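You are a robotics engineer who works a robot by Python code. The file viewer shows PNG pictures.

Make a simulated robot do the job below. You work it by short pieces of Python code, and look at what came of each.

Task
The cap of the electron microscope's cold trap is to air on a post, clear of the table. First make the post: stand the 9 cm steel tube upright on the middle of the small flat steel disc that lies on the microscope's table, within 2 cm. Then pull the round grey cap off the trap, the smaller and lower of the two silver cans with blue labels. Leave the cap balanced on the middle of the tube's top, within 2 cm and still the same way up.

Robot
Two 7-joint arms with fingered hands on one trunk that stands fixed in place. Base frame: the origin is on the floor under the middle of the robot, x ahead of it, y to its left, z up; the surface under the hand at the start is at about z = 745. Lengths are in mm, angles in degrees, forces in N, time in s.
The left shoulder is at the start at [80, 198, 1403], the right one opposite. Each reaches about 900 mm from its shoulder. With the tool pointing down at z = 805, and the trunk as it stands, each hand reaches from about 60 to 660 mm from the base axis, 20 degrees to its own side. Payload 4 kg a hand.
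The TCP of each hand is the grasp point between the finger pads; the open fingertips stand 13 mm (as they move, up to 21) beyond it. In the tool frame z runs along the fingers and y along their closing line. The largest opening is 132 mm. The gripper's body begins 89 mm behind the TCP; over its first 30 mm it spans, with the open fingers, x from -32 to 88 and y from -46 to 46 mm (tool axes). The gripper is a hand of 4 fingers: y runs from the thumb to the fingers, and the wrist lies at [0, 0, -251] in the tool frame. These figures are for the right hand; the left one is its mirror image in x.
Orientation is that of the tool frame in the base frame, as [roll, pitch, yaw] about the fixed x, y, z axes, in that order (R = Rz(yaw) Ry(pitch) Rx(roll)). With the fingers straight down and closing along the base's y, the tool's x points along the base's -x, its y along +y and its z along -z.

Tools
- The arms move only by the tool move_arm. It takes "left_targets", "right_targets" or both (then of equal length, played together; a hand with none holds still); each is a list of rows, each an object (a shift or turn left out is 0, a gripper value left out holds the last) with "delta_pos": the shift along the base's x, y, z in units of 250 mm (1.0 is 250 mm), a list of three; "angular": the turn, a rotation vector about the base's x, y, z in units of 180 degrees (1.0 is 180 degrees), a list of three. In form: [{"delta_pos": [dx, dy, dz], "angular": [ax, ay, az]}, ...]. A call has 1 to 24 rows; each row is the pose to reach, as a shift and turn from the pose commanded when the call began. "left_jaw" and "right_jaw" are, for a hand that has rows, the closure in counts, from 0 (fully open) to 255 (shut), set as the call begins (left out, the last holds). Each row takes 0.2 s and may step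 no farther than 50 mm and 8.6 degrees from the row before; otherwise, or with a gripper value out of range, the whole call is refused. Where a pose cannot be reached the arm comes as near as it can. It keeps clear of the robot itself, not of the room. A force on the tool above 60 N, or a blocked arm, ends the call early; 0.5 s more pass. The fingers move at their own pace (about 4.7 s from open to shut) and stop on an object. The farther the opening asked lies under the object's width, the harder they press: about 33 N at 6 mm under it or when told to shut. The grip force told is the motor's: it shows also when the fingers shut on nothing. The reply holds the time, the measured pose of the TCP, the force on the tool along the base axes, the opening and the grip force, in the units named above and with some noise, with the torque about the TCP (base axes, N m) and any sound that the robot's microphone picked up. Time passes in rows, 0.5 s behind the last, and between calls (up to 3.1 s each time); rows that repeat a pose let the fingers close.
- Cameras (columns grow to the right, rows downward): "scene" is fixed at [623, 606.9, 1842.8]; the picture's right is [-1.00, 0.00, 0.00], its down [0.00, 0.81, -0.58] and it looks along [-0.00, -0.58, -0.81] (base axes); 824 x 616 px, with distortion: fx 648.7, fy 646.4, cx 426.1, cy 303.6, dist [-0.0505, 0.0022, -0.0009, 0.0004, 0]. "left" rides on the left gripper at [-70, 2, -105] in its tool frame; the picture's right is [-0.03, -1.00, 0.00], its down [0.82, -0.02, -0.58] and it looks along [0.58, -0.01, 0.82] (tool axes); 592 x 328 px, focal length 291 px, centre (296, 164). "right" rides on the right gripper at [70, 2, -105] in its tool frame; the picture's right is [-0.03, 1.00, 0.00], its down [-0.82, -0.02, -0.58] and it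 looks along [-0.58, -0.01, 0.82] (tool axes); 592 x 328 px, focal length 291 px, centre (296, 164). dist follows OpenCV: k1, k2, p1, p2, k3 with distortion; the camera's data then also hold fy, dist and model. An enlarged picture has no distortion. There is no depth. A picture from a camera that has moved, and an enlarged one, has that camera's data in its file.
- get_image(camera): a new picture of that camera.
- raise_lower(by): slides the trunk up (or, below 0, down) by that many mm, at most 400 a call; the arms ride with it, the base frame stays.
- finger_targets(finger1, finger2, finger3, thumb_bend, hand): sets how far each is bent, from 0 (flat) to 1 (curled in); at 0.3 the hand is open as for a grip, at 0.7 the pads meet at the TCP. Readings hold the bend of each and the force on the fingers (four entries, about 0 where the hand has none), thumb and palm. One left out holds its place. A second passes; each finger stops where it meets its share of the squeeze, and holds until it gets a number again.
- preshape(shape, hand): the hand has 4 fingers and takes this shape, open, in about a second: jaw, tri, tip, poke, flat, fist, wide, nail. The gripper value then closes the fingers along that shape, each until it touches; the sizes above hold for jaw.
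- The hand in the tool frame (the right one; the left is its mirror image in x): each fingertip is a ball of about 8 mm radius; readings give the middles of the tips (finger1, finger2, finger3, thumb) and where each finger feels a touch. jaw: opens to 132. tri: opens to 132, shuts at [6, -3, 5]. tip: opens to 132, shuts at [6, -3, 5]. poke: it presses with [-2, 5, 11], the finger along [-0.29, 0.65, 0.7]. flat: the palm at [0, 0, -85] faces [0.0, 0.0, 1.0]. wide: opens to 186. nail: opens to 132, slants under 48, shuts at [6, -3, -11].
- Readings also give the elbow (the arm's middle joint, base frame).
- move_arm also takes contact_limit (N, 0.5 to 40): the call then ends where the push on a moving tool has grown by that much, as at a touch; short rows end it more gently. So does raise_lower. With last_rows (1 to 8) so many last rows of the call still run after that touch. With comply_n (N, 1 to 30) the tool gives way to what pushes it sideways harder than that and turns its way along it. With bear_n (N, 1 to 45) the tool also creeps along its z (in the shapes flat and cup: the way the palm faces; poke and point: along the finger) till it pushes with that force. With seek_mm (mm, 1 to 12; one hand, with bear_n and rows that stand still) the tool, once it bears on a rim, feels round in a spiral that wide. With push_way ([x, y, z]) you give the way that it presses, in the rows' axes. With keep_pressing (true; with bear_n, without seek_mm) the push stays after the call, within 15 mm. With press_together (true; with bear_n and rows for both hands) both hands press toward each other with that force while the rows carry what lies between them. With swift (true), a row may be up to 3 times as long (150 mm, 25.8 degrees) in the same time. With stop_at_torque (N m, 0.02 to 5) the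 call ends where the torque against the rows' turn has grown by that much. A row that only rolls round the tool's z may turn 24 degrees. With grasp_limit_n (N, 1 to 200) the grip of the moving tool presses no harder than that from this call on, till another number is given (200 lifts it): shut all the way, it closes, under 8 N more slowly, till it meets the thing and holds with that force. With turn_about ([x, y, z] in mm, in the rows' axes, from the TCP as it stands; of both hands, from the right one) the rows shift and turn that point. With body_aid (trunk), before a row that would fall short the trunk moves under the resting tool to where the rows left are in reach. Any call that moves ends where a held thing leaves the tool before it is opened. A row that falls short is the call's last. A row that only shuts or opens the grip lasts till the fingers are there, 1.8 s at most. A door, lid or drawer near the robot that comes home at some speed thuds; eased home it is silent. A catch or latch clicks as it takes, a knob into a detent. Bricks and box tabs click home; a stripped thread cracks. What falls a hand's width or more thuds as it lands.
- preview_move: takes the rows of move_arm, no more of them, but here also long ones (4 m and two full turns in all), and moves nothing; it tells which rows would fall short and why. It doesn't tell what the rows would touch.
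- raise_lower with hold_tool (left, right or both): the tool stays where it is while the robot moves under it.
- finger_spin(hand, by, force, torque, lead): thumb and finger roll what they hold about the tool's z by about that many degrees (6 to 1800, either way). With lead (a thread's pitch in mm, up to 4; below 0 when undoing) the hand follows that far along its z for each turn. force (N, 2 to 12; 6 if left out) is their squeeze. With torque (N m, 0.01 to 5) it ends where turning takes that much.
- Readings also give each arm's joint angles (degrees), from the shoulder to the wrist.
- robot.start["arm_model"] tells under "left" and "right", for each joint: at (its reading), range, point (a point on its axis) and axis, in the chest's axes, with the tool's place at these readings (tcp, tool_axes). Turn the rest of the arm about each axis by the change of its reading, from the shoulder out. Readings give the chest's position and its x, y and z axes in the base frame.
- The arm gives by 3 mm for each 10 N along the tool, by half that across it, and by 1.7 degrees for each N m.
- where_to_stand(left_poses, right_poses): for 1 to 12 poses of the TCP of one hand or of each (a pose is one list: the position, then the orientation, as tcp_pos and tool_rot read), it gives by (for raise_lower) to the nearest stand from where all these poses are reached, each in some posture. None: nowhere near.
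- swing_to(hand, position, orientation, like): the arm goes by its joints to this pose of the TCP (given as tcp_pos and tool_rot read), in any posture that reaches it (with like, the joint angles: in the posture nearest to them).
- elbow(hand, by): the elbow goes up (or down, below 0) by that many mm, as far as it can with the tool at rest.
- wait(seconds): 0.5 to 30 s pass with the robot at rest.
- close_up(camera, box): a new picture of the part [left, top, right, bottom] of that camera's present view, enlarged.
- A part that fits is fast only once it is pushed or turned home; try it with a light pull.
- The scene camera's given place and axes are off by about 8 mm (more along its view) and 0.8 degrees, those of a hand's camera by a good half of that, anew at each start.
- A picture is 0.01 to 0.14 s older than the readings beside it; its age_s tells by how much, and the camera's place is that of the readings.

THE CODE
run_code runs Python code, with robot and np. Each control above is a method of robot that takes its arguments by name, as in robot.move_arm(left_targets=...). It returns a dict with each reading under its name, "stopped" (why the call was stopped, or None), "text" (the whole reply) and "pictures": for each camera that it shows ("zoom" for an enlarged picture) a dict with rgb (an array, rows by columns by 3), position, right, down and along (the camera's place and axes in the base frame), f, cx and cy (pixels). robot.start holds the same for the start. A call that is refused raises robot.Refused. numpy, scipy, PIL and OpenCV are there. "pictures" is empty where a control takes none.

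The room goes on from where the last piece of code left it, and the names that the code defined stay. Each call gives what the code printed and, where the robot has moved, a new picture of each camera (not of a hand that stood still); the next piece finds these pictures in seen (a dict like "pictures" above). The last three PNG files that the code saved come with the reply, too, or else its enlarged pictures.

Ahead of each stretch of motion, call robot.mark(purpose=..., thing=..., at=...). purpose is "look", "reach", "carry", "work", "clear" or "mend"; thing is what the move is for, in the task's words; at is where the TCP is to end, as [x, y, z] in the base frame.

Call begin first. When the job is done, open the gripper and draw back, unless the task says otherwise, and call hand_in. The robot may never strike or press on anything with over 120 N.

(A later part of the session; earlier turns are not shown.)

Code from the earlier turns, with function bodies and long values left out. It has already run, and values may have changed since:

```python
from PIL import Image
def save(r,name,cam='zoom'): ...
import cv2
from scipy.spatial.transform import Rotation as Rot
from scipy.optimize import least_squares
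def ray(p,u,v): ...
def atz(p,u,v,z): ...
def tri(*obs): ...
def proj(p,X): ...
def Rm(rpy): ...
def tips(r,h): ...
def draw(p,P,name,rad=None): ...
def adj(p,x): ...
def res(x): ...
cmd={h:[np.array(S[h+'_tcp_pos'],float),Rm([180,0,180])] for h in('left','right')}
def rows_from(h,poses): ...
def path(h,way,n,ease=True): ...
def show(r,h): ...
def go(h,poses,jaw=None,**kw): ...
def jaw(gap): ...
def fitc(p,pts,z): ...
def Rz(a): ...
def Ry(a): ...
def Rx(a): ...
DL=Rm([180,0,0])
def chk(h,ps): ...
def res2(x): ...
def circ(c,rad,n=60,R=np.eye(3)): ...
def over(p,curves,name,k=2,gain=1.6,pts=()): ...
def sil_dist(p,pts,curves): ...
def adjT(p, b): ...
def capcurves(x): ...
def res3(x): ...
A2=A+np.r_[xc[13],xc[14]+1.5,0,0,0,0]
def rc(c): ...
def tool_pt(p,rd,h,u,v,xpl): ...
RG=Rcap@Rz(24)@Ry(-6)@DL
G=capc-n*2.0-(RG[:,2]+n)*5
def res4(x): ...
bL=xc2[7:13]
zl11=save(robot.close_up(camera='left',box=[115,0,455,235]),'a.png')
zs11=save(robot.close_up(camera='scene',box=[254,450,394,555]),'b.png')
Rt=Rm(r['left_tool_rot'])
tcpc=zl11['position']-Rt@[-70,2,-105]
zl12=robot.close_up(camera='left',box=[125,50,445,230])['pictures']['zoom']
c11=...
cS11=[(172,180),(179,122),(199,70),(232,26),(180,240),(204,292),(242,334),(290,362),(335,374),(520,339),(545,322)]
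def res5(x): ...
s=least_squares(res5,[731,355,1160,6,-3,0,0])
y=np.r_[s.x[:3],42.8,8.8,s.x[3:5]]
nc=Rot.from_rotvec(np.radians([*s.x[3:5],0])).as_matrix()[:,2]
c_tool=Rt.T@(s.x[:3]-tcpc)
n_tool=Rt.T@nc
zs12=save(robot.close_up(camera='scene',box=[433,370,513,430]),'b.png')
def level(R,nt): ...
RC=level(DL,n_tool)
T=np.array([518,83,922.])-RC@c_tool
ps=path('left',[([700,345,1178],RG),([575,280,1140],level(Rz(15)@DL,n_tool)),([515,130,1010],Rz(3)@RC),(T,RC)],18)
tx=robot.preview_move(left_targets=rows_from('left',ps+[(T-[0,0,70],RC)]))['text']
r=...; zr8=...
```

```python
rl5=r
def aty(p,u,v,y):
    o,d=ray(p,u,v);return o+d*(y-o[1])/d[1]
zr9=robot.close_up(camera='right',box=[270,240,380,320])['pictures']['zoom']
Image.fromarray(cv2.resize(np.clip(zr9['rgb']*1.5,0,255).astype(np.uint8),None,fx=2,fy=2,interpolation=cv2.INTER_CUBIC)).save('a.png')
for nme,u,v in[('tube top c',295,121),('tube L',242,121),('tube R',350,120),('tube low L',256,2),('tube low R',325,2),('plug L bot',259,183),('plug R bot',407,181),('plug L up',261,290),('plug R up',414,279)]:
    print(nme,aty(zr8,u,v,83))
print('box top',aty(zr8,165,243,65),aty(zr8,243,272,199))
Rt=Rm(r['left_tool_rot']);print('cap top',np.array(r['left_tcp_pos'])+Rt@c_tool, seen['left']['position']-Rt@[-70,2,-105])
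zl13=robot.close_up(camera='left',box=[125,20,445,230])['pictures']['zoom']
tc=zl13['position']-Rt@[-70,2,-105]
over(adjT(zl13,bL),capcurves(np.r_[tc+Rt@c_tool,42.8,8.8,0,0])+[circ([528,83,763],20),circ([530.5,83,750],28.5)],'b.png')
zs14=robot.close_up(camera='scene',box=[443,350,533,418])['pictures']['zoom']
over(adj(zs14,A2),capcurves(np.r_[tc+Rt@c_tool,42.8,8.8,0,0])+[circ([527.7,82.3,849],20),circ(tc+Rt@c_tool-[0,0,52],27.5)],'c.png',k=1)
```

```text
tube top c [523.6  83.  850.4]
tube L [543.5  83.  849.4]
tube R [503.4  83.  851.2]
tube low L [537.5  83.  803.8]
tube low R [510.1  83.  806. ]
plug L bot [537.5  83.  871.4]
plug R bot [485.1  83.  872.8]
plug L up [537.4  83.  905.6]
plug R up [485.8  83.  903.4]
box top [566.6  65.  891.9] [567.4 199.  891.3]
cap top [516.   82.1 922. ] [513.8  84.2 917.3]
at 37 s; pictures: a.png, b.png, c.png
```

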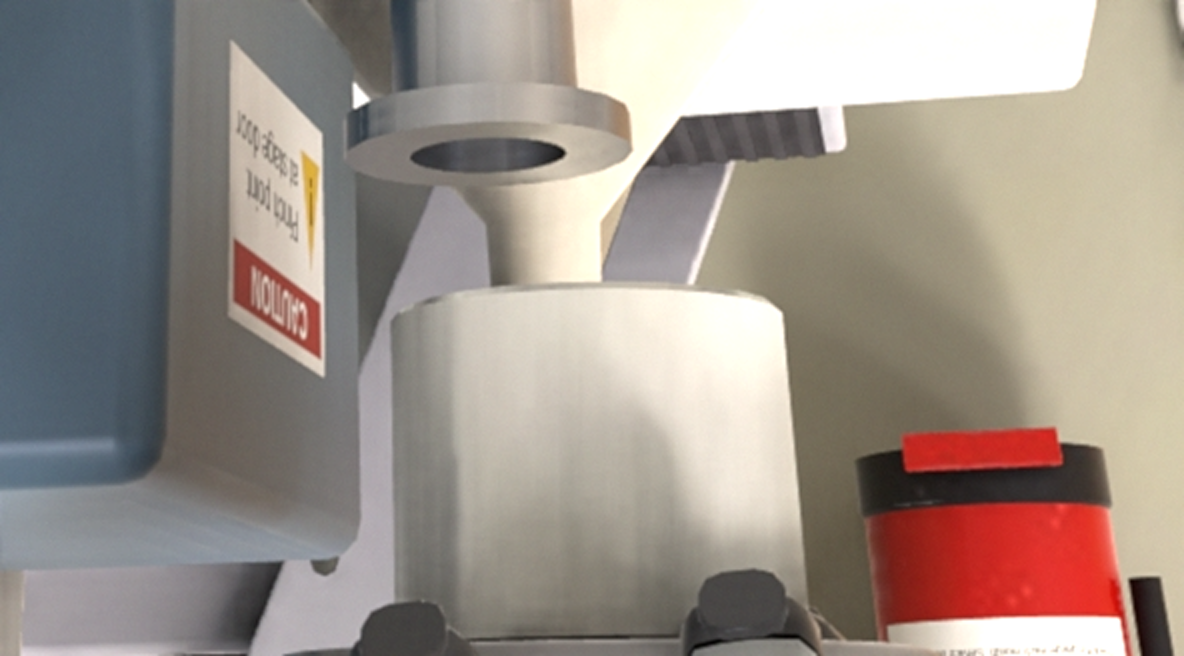

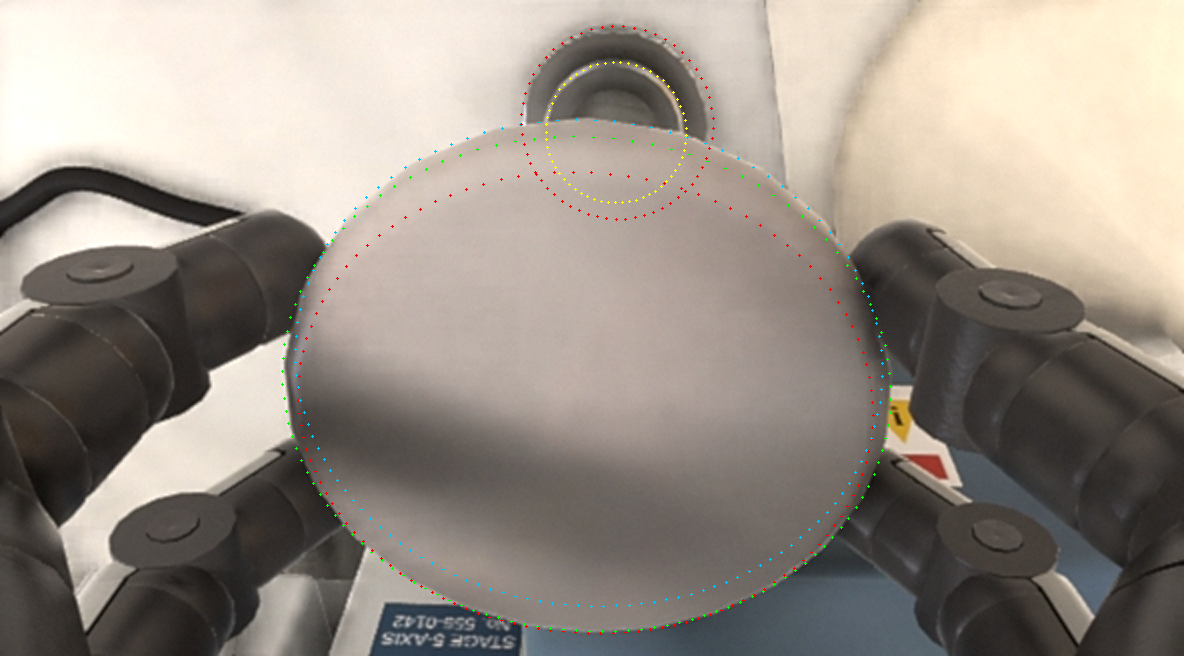

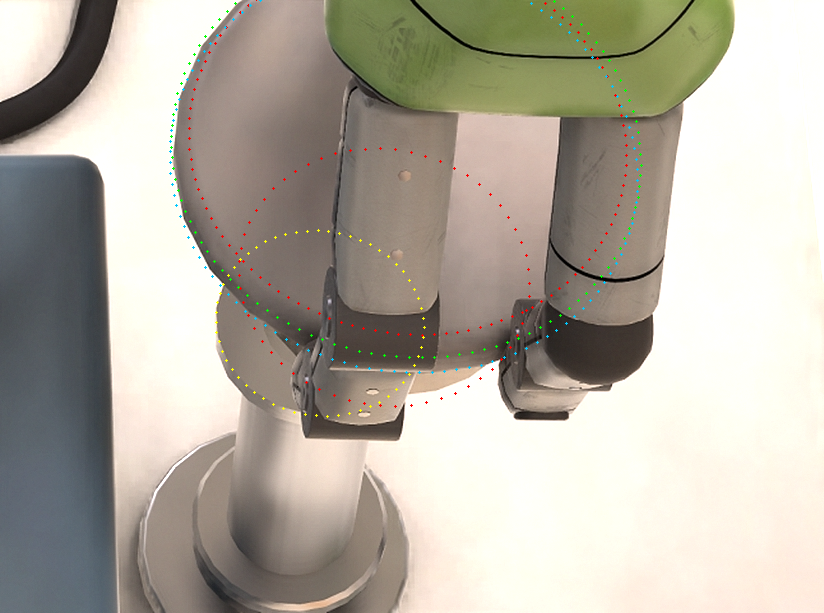

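```python
p=cmd['left'][0].copy()
robot.mark(purpose='carry',thing='round grey cap of the cold trap',at=[523.5,83.5,897])
ps=[(p+d,RC) for d in np.array([[4,-.3,-3],[8,-.6,-7],[9.8,-.6,-12],[9.8,-.6,-16],[9.8,-.6,-18],[9.8,-.6,-19.5],[9.8,-.6,-20.5],[9.8,-.6,-20.5],[9.8,-.6,-20.5]])]
r=go('left',ps,contact_limit=3.5)
zr10=robot.close_up(camera='right',box=[260,240,380,320])['pictures']['zoom']
Image.fromarray(cv2.resize(np.clip(zr10['rgb']*1.3,0,255).astype(np.uint8),None,fx=2,fy=2,interpolation=cv2.INTER_CUBIC)).save('a.png')
zs15=save(robot.close_up(camera='scene',box=[433,355,533,430]),'b.png')
```

```text
stopped: None t 39.2
  tcp_pos [522.4, 83.3, 897.8]
  tool_rot [178.4, -3.4, -0.1]
  force [-0.1, 0.7, -0.1]
  wrist_torque [0.0, 0.06, -0.04]
  finger_gap 68.8
  grip_force 23.9
  bend [0.49, 0.47, 0.49, 0.5]
  finger forces [20.8, 22.9, 22.2, 0.1, 20.1, 0.0]
  fingertips [[-17.7, 44.5, 5.3], [17.9, 46.5, 4.5], [18.7, -43.1, 4.2], [-19.3, -41.0, 4.9]]
  joint angles [-14.1, -5.0, 50.5, 52.4, 142.2, 115.5, 65.7]
  elbow [209.3, 164.6, 1142.7]
  + left_mean force [-0.05, -0.3, -0.69]
  + left_touch [[-16.6, 39.0, 5.4], [17.3, 41.3, 5.3], [17.2, -39.6, 5.1], [-15.6, -36.7, 5.8]]
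  + right_mean force [-0.02, -0.23, 0.0]
  + left joints allow a turn about the tool's z of [240.0, -110.0]
at 39 s; pictures: scene, left, a.png, b.png
```

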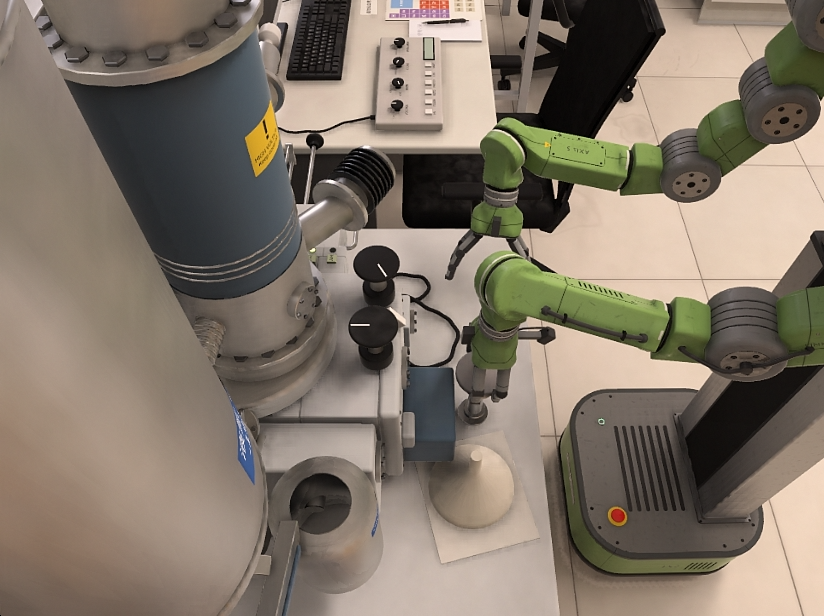

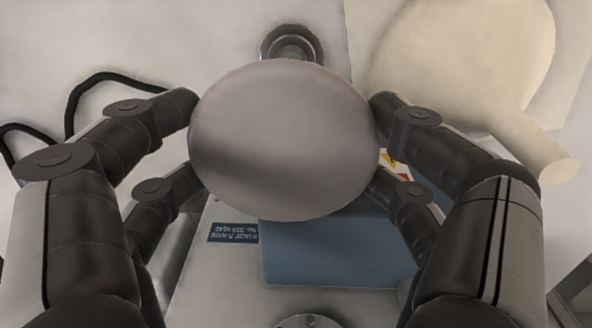

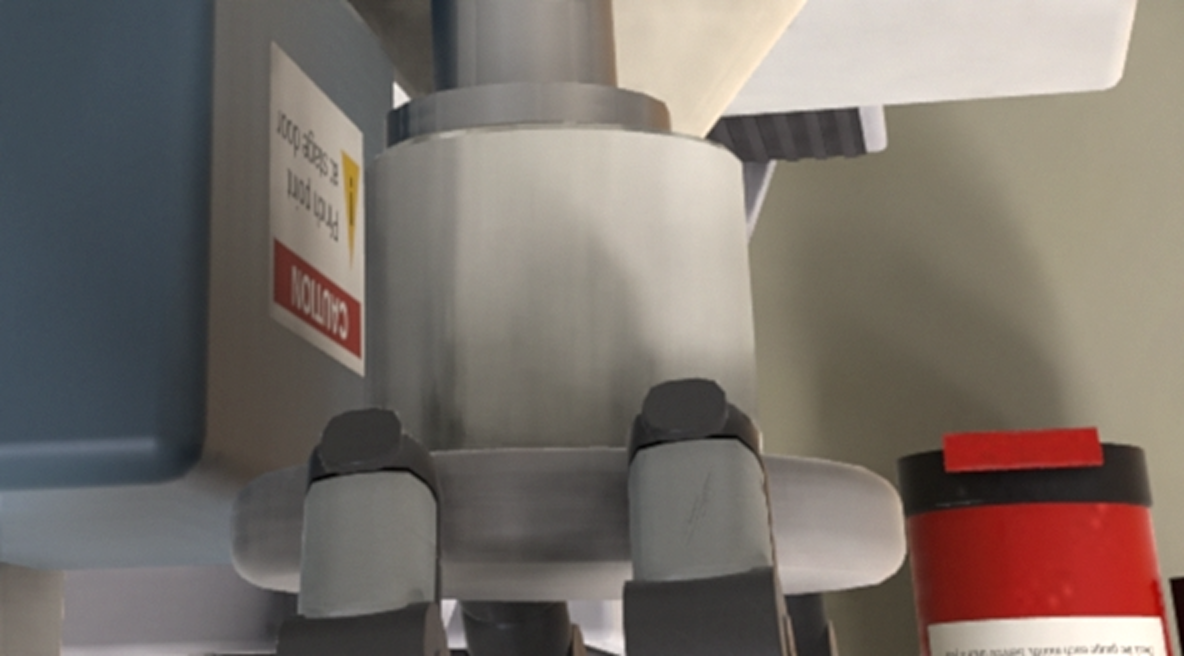

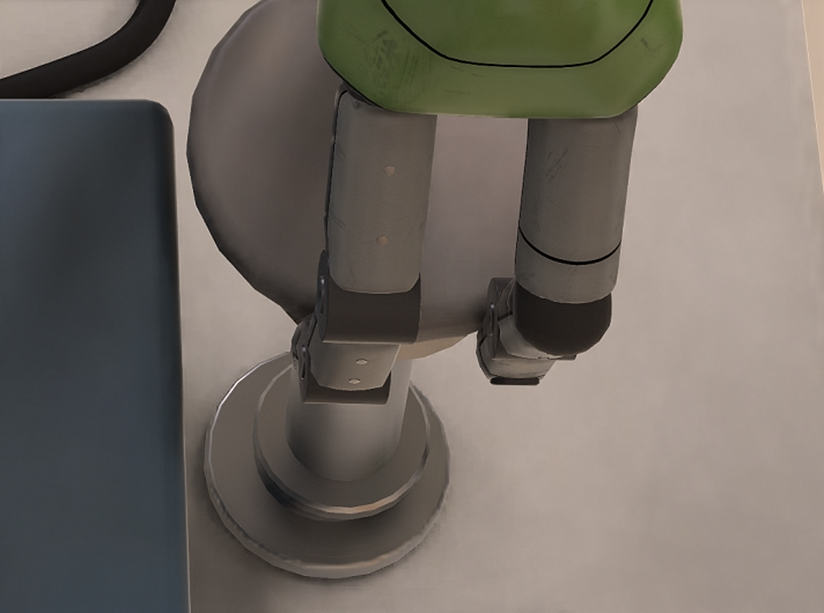

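```python
p=cmd['left'][0].copy()
r=go('left',[(p+[0,0,-d],RC) for d in(1,1.9,1.9,1.9,1.9)],contact_limit=3)
zr11=robot.close_up(camera='right',box=[260,240,380,320])['pictures']['zoom']
Image.fromarray(cv2.resize(np.clip(zr11['rgb']*1.3,0,255).astype(np.uint8),None,fx=2,fy=2,interpolation=cv2.INTER_CUBIC)).save('a.png')
```

```text
stopped: None t 40.8
  tcp_pos [521.8, 84.0, 897.9]
  tool_rot [178.4, -3.5, -0.1]
  force [0.2, -0.3, 0.9]
  wrist_torque [0.01, -0.06, 0.0]
  finger_gap 68.8
  grip_force 23.7
  bend [0.49, 0.47, 0.49, 0.5]
  finger forces [21.0, 22.7, 22.1, 0.0, 20.0, 0.1]
  fingertips [[-17.7, 44.5, 5.3], [17.9, 46.5, 4.5], [18.7, -43.1, 4.2], [-19.3, -41.0, 4.9]]
  joint angles [-14.1, -4.9, 50.3, 52.4, 142.4, 115.1, 65.8]
  elbow [209.3, 164.6, 1142.7]
  + left_mean force [-0.11, -0.09, 1.09]
  + left_touch [[-17.1, 39.5, 5.0], [17.1, 40.3, 5.4], [16.5, -38.4, 4.9], [-16.4, -37.1, 4.7]]
  + right_mean force [0.37, 0.0, 0.04]
  + left joints allow a turn about the tool's z of [240.0, -110.0]
at 41 s; pictures: scene, a.png
```

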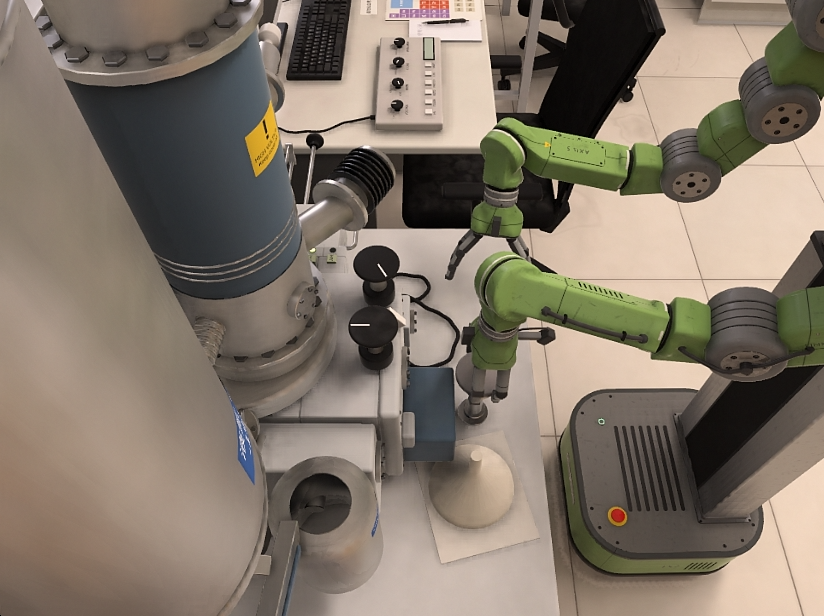

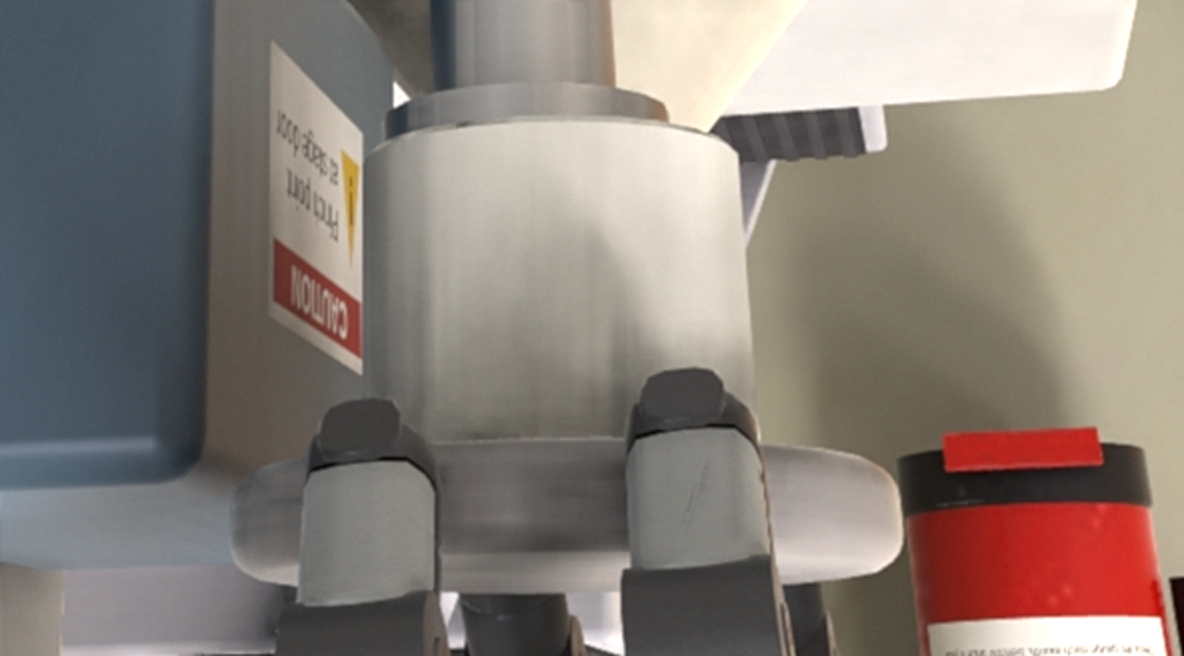

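```python
robot.mark(purpose='clear',thing='round grey cap of the cold trap',at=[440,130,1030])
r=go('left',[(cmd['left'][0],RC)]*7,jaw=jaw(116))
zr12=robot.close_up(camera='right',box=[260,240,380,320])['pictures']['zoom']
Image.fromarray(cv2.resize(np.clip(zr12['rgb']*1.3,0,255).astype(np.uint8),None,fx=2,fy=2,interpolation=cv2.INTER_CUBIC)).save('a.png')
```

```text
stopped: None t 43.5
  tcp_pos [521.8, 84.1, 897.5]
  tool_rot [178.5, -3.4, -0.1]
  force [0.0, -0.1, -0.2]
  wrist_torque [-0.02, -0.02, 0.01]
  finger_gap 116.4
  grip_force 0.1
  bend [0.35, 0.35, 0.35, 0.35]
  finger forces [0.0, 0.0, 0.0, 0.0, 0.0, 0.0]
  fingertips [[-17.9, 65.9, 4.6], [18.2, 65.9, 5.8], [18.4, -65.5, 4.7], [-18.3, -66.1, 4.2]]
  joint angles [-14.1, -4.9, 50.3, 52.3, 142.4, 115.1, 65.8]
  elbow [209.3, 164.6, 1142.7]
  + left_mean force [-0.07, -0.07, 0.24]
  + right_mean force [-0.03, -0.1, -0.04]
  + left joints allow a turn about the tool's z of [240.0, -110.0]
at 44 s; pictures: scene, left, a.png
```

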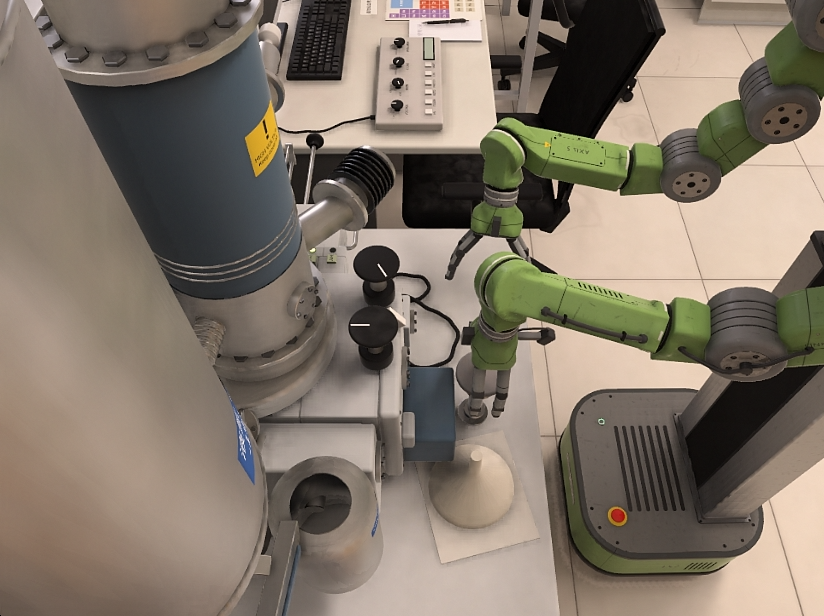

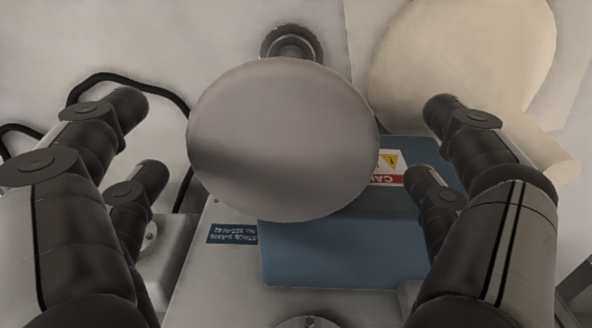

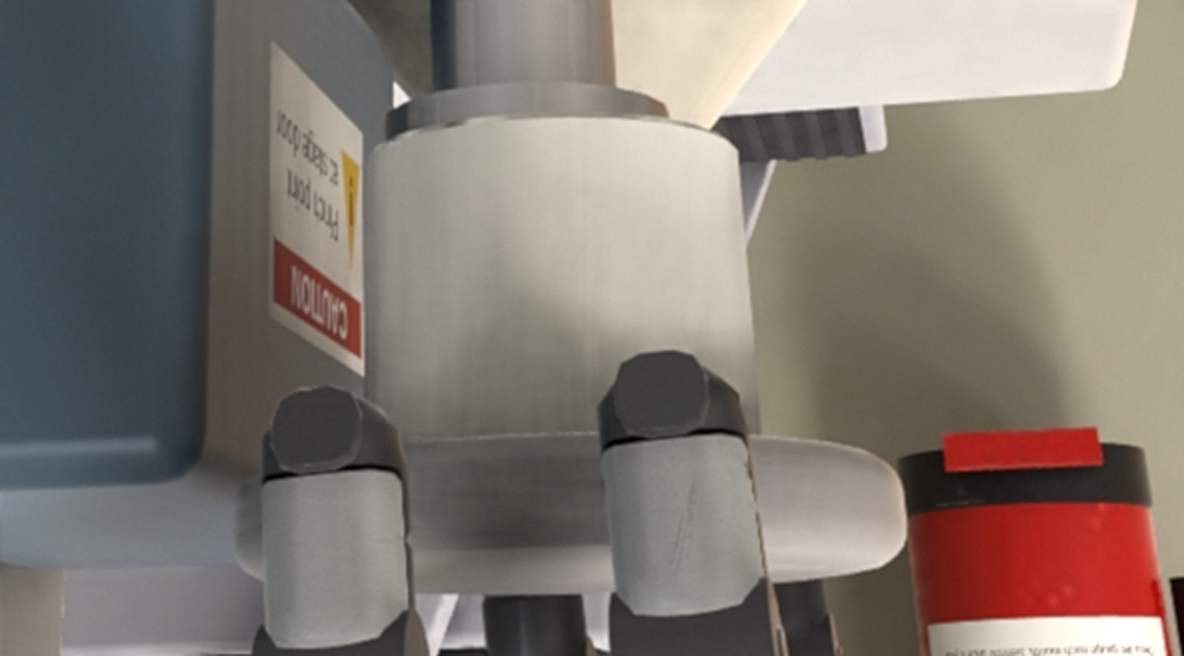

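```python
p=cmd['left'][0].copy()
ps=path('left',[(p+[-3,0,55],RC),([440,130,1030],RC)],8)
tx=robot.preview_move(left_targets=rows_from('left',ps))['text'];print(tx)
assert tx.startswith('every')
r=go('left',ps,jaw=0)
zr13=save(robot.close_up(camera='right',box=[180,160,450,328]),'a.png')
zs16=robot.close_up(camera='scene',box=[423,345,543,435])['pictures']['zoom']
over(adj(zs16,A2),[circ([524.7,82,897],42.8),circ([527.7,82.3,763],20),circ([530.2,82,750],28)],'b.png',k=1,gain=1.2)
```

```text
every row is in reach
left fingertips at the last pose, as now bent (base frame): [[420.0, 64.0, 1027.0], [456.0, 64.0, 1028.0], [456.0, 196.0, 1025.0], [420.0, 196.0, 1023.0]]
stopped: None t 45.7
  tcp_pos [436.3, 128.4, 1031.7]
  tool_rot [178.4, -3.5, -0.1]
  force [-1.0, -0.5, 1.1]
  wrist_torque [0.01, 0.01, -0.01]
  finger_gap 132.0
  grip_force 0.1
  bend [0.3, 0.3, 0.3, 0.3]
  finger forces [0.1, 0.1, 0.1, 0.1, 0.0, 0.0]
  fingertips [[-17.4, 74.5, 4.8], [18.0, 73.7, 5.3], [18.3, -74.1, 5.8], [-18.2, -73.4, 5.3]]
  joint angles [-10.2, -35.3, 84.4, 66.6, 122.2, 146.3, 41.7]
  elbow [133.4, 187.7, 1186.3]
  + left joints allow a turn about the tool's z of [220.0, -140.0]
at 46 s; pictures: scene, left, a.png, b.png
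```

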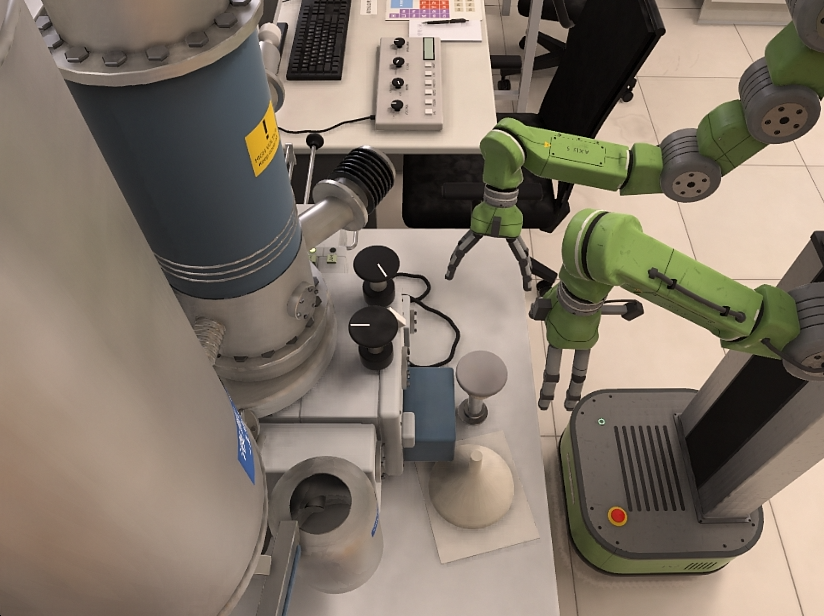

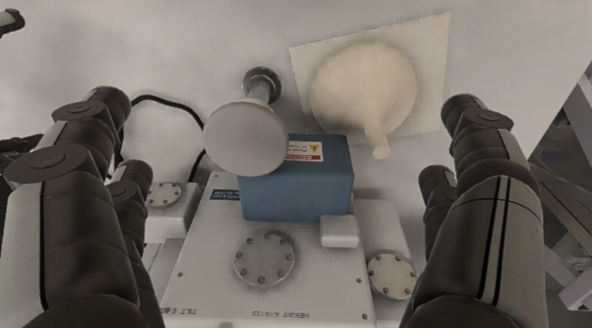

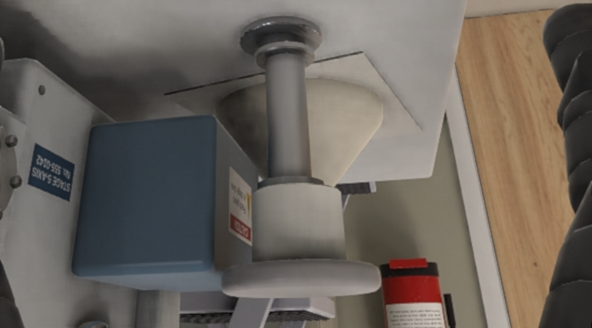

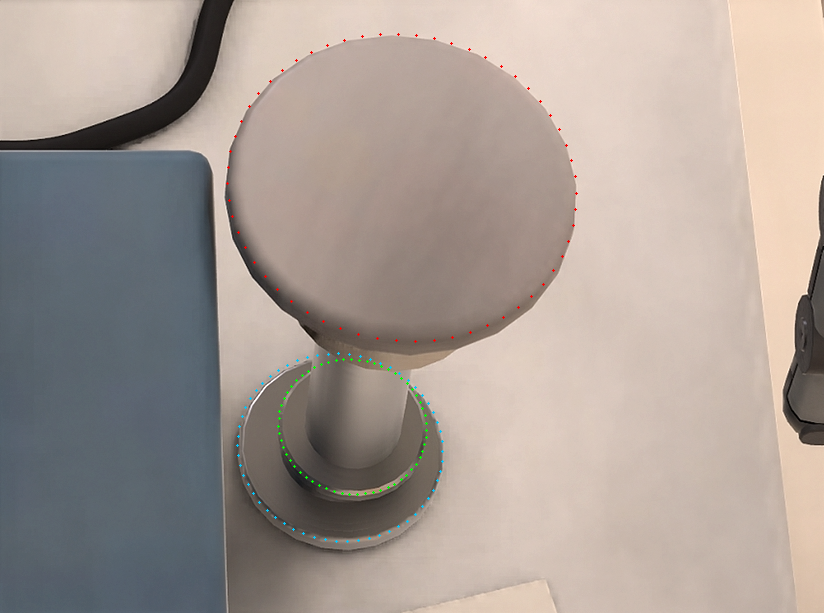

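Request:
hand_in()

```text
Handed in.
```

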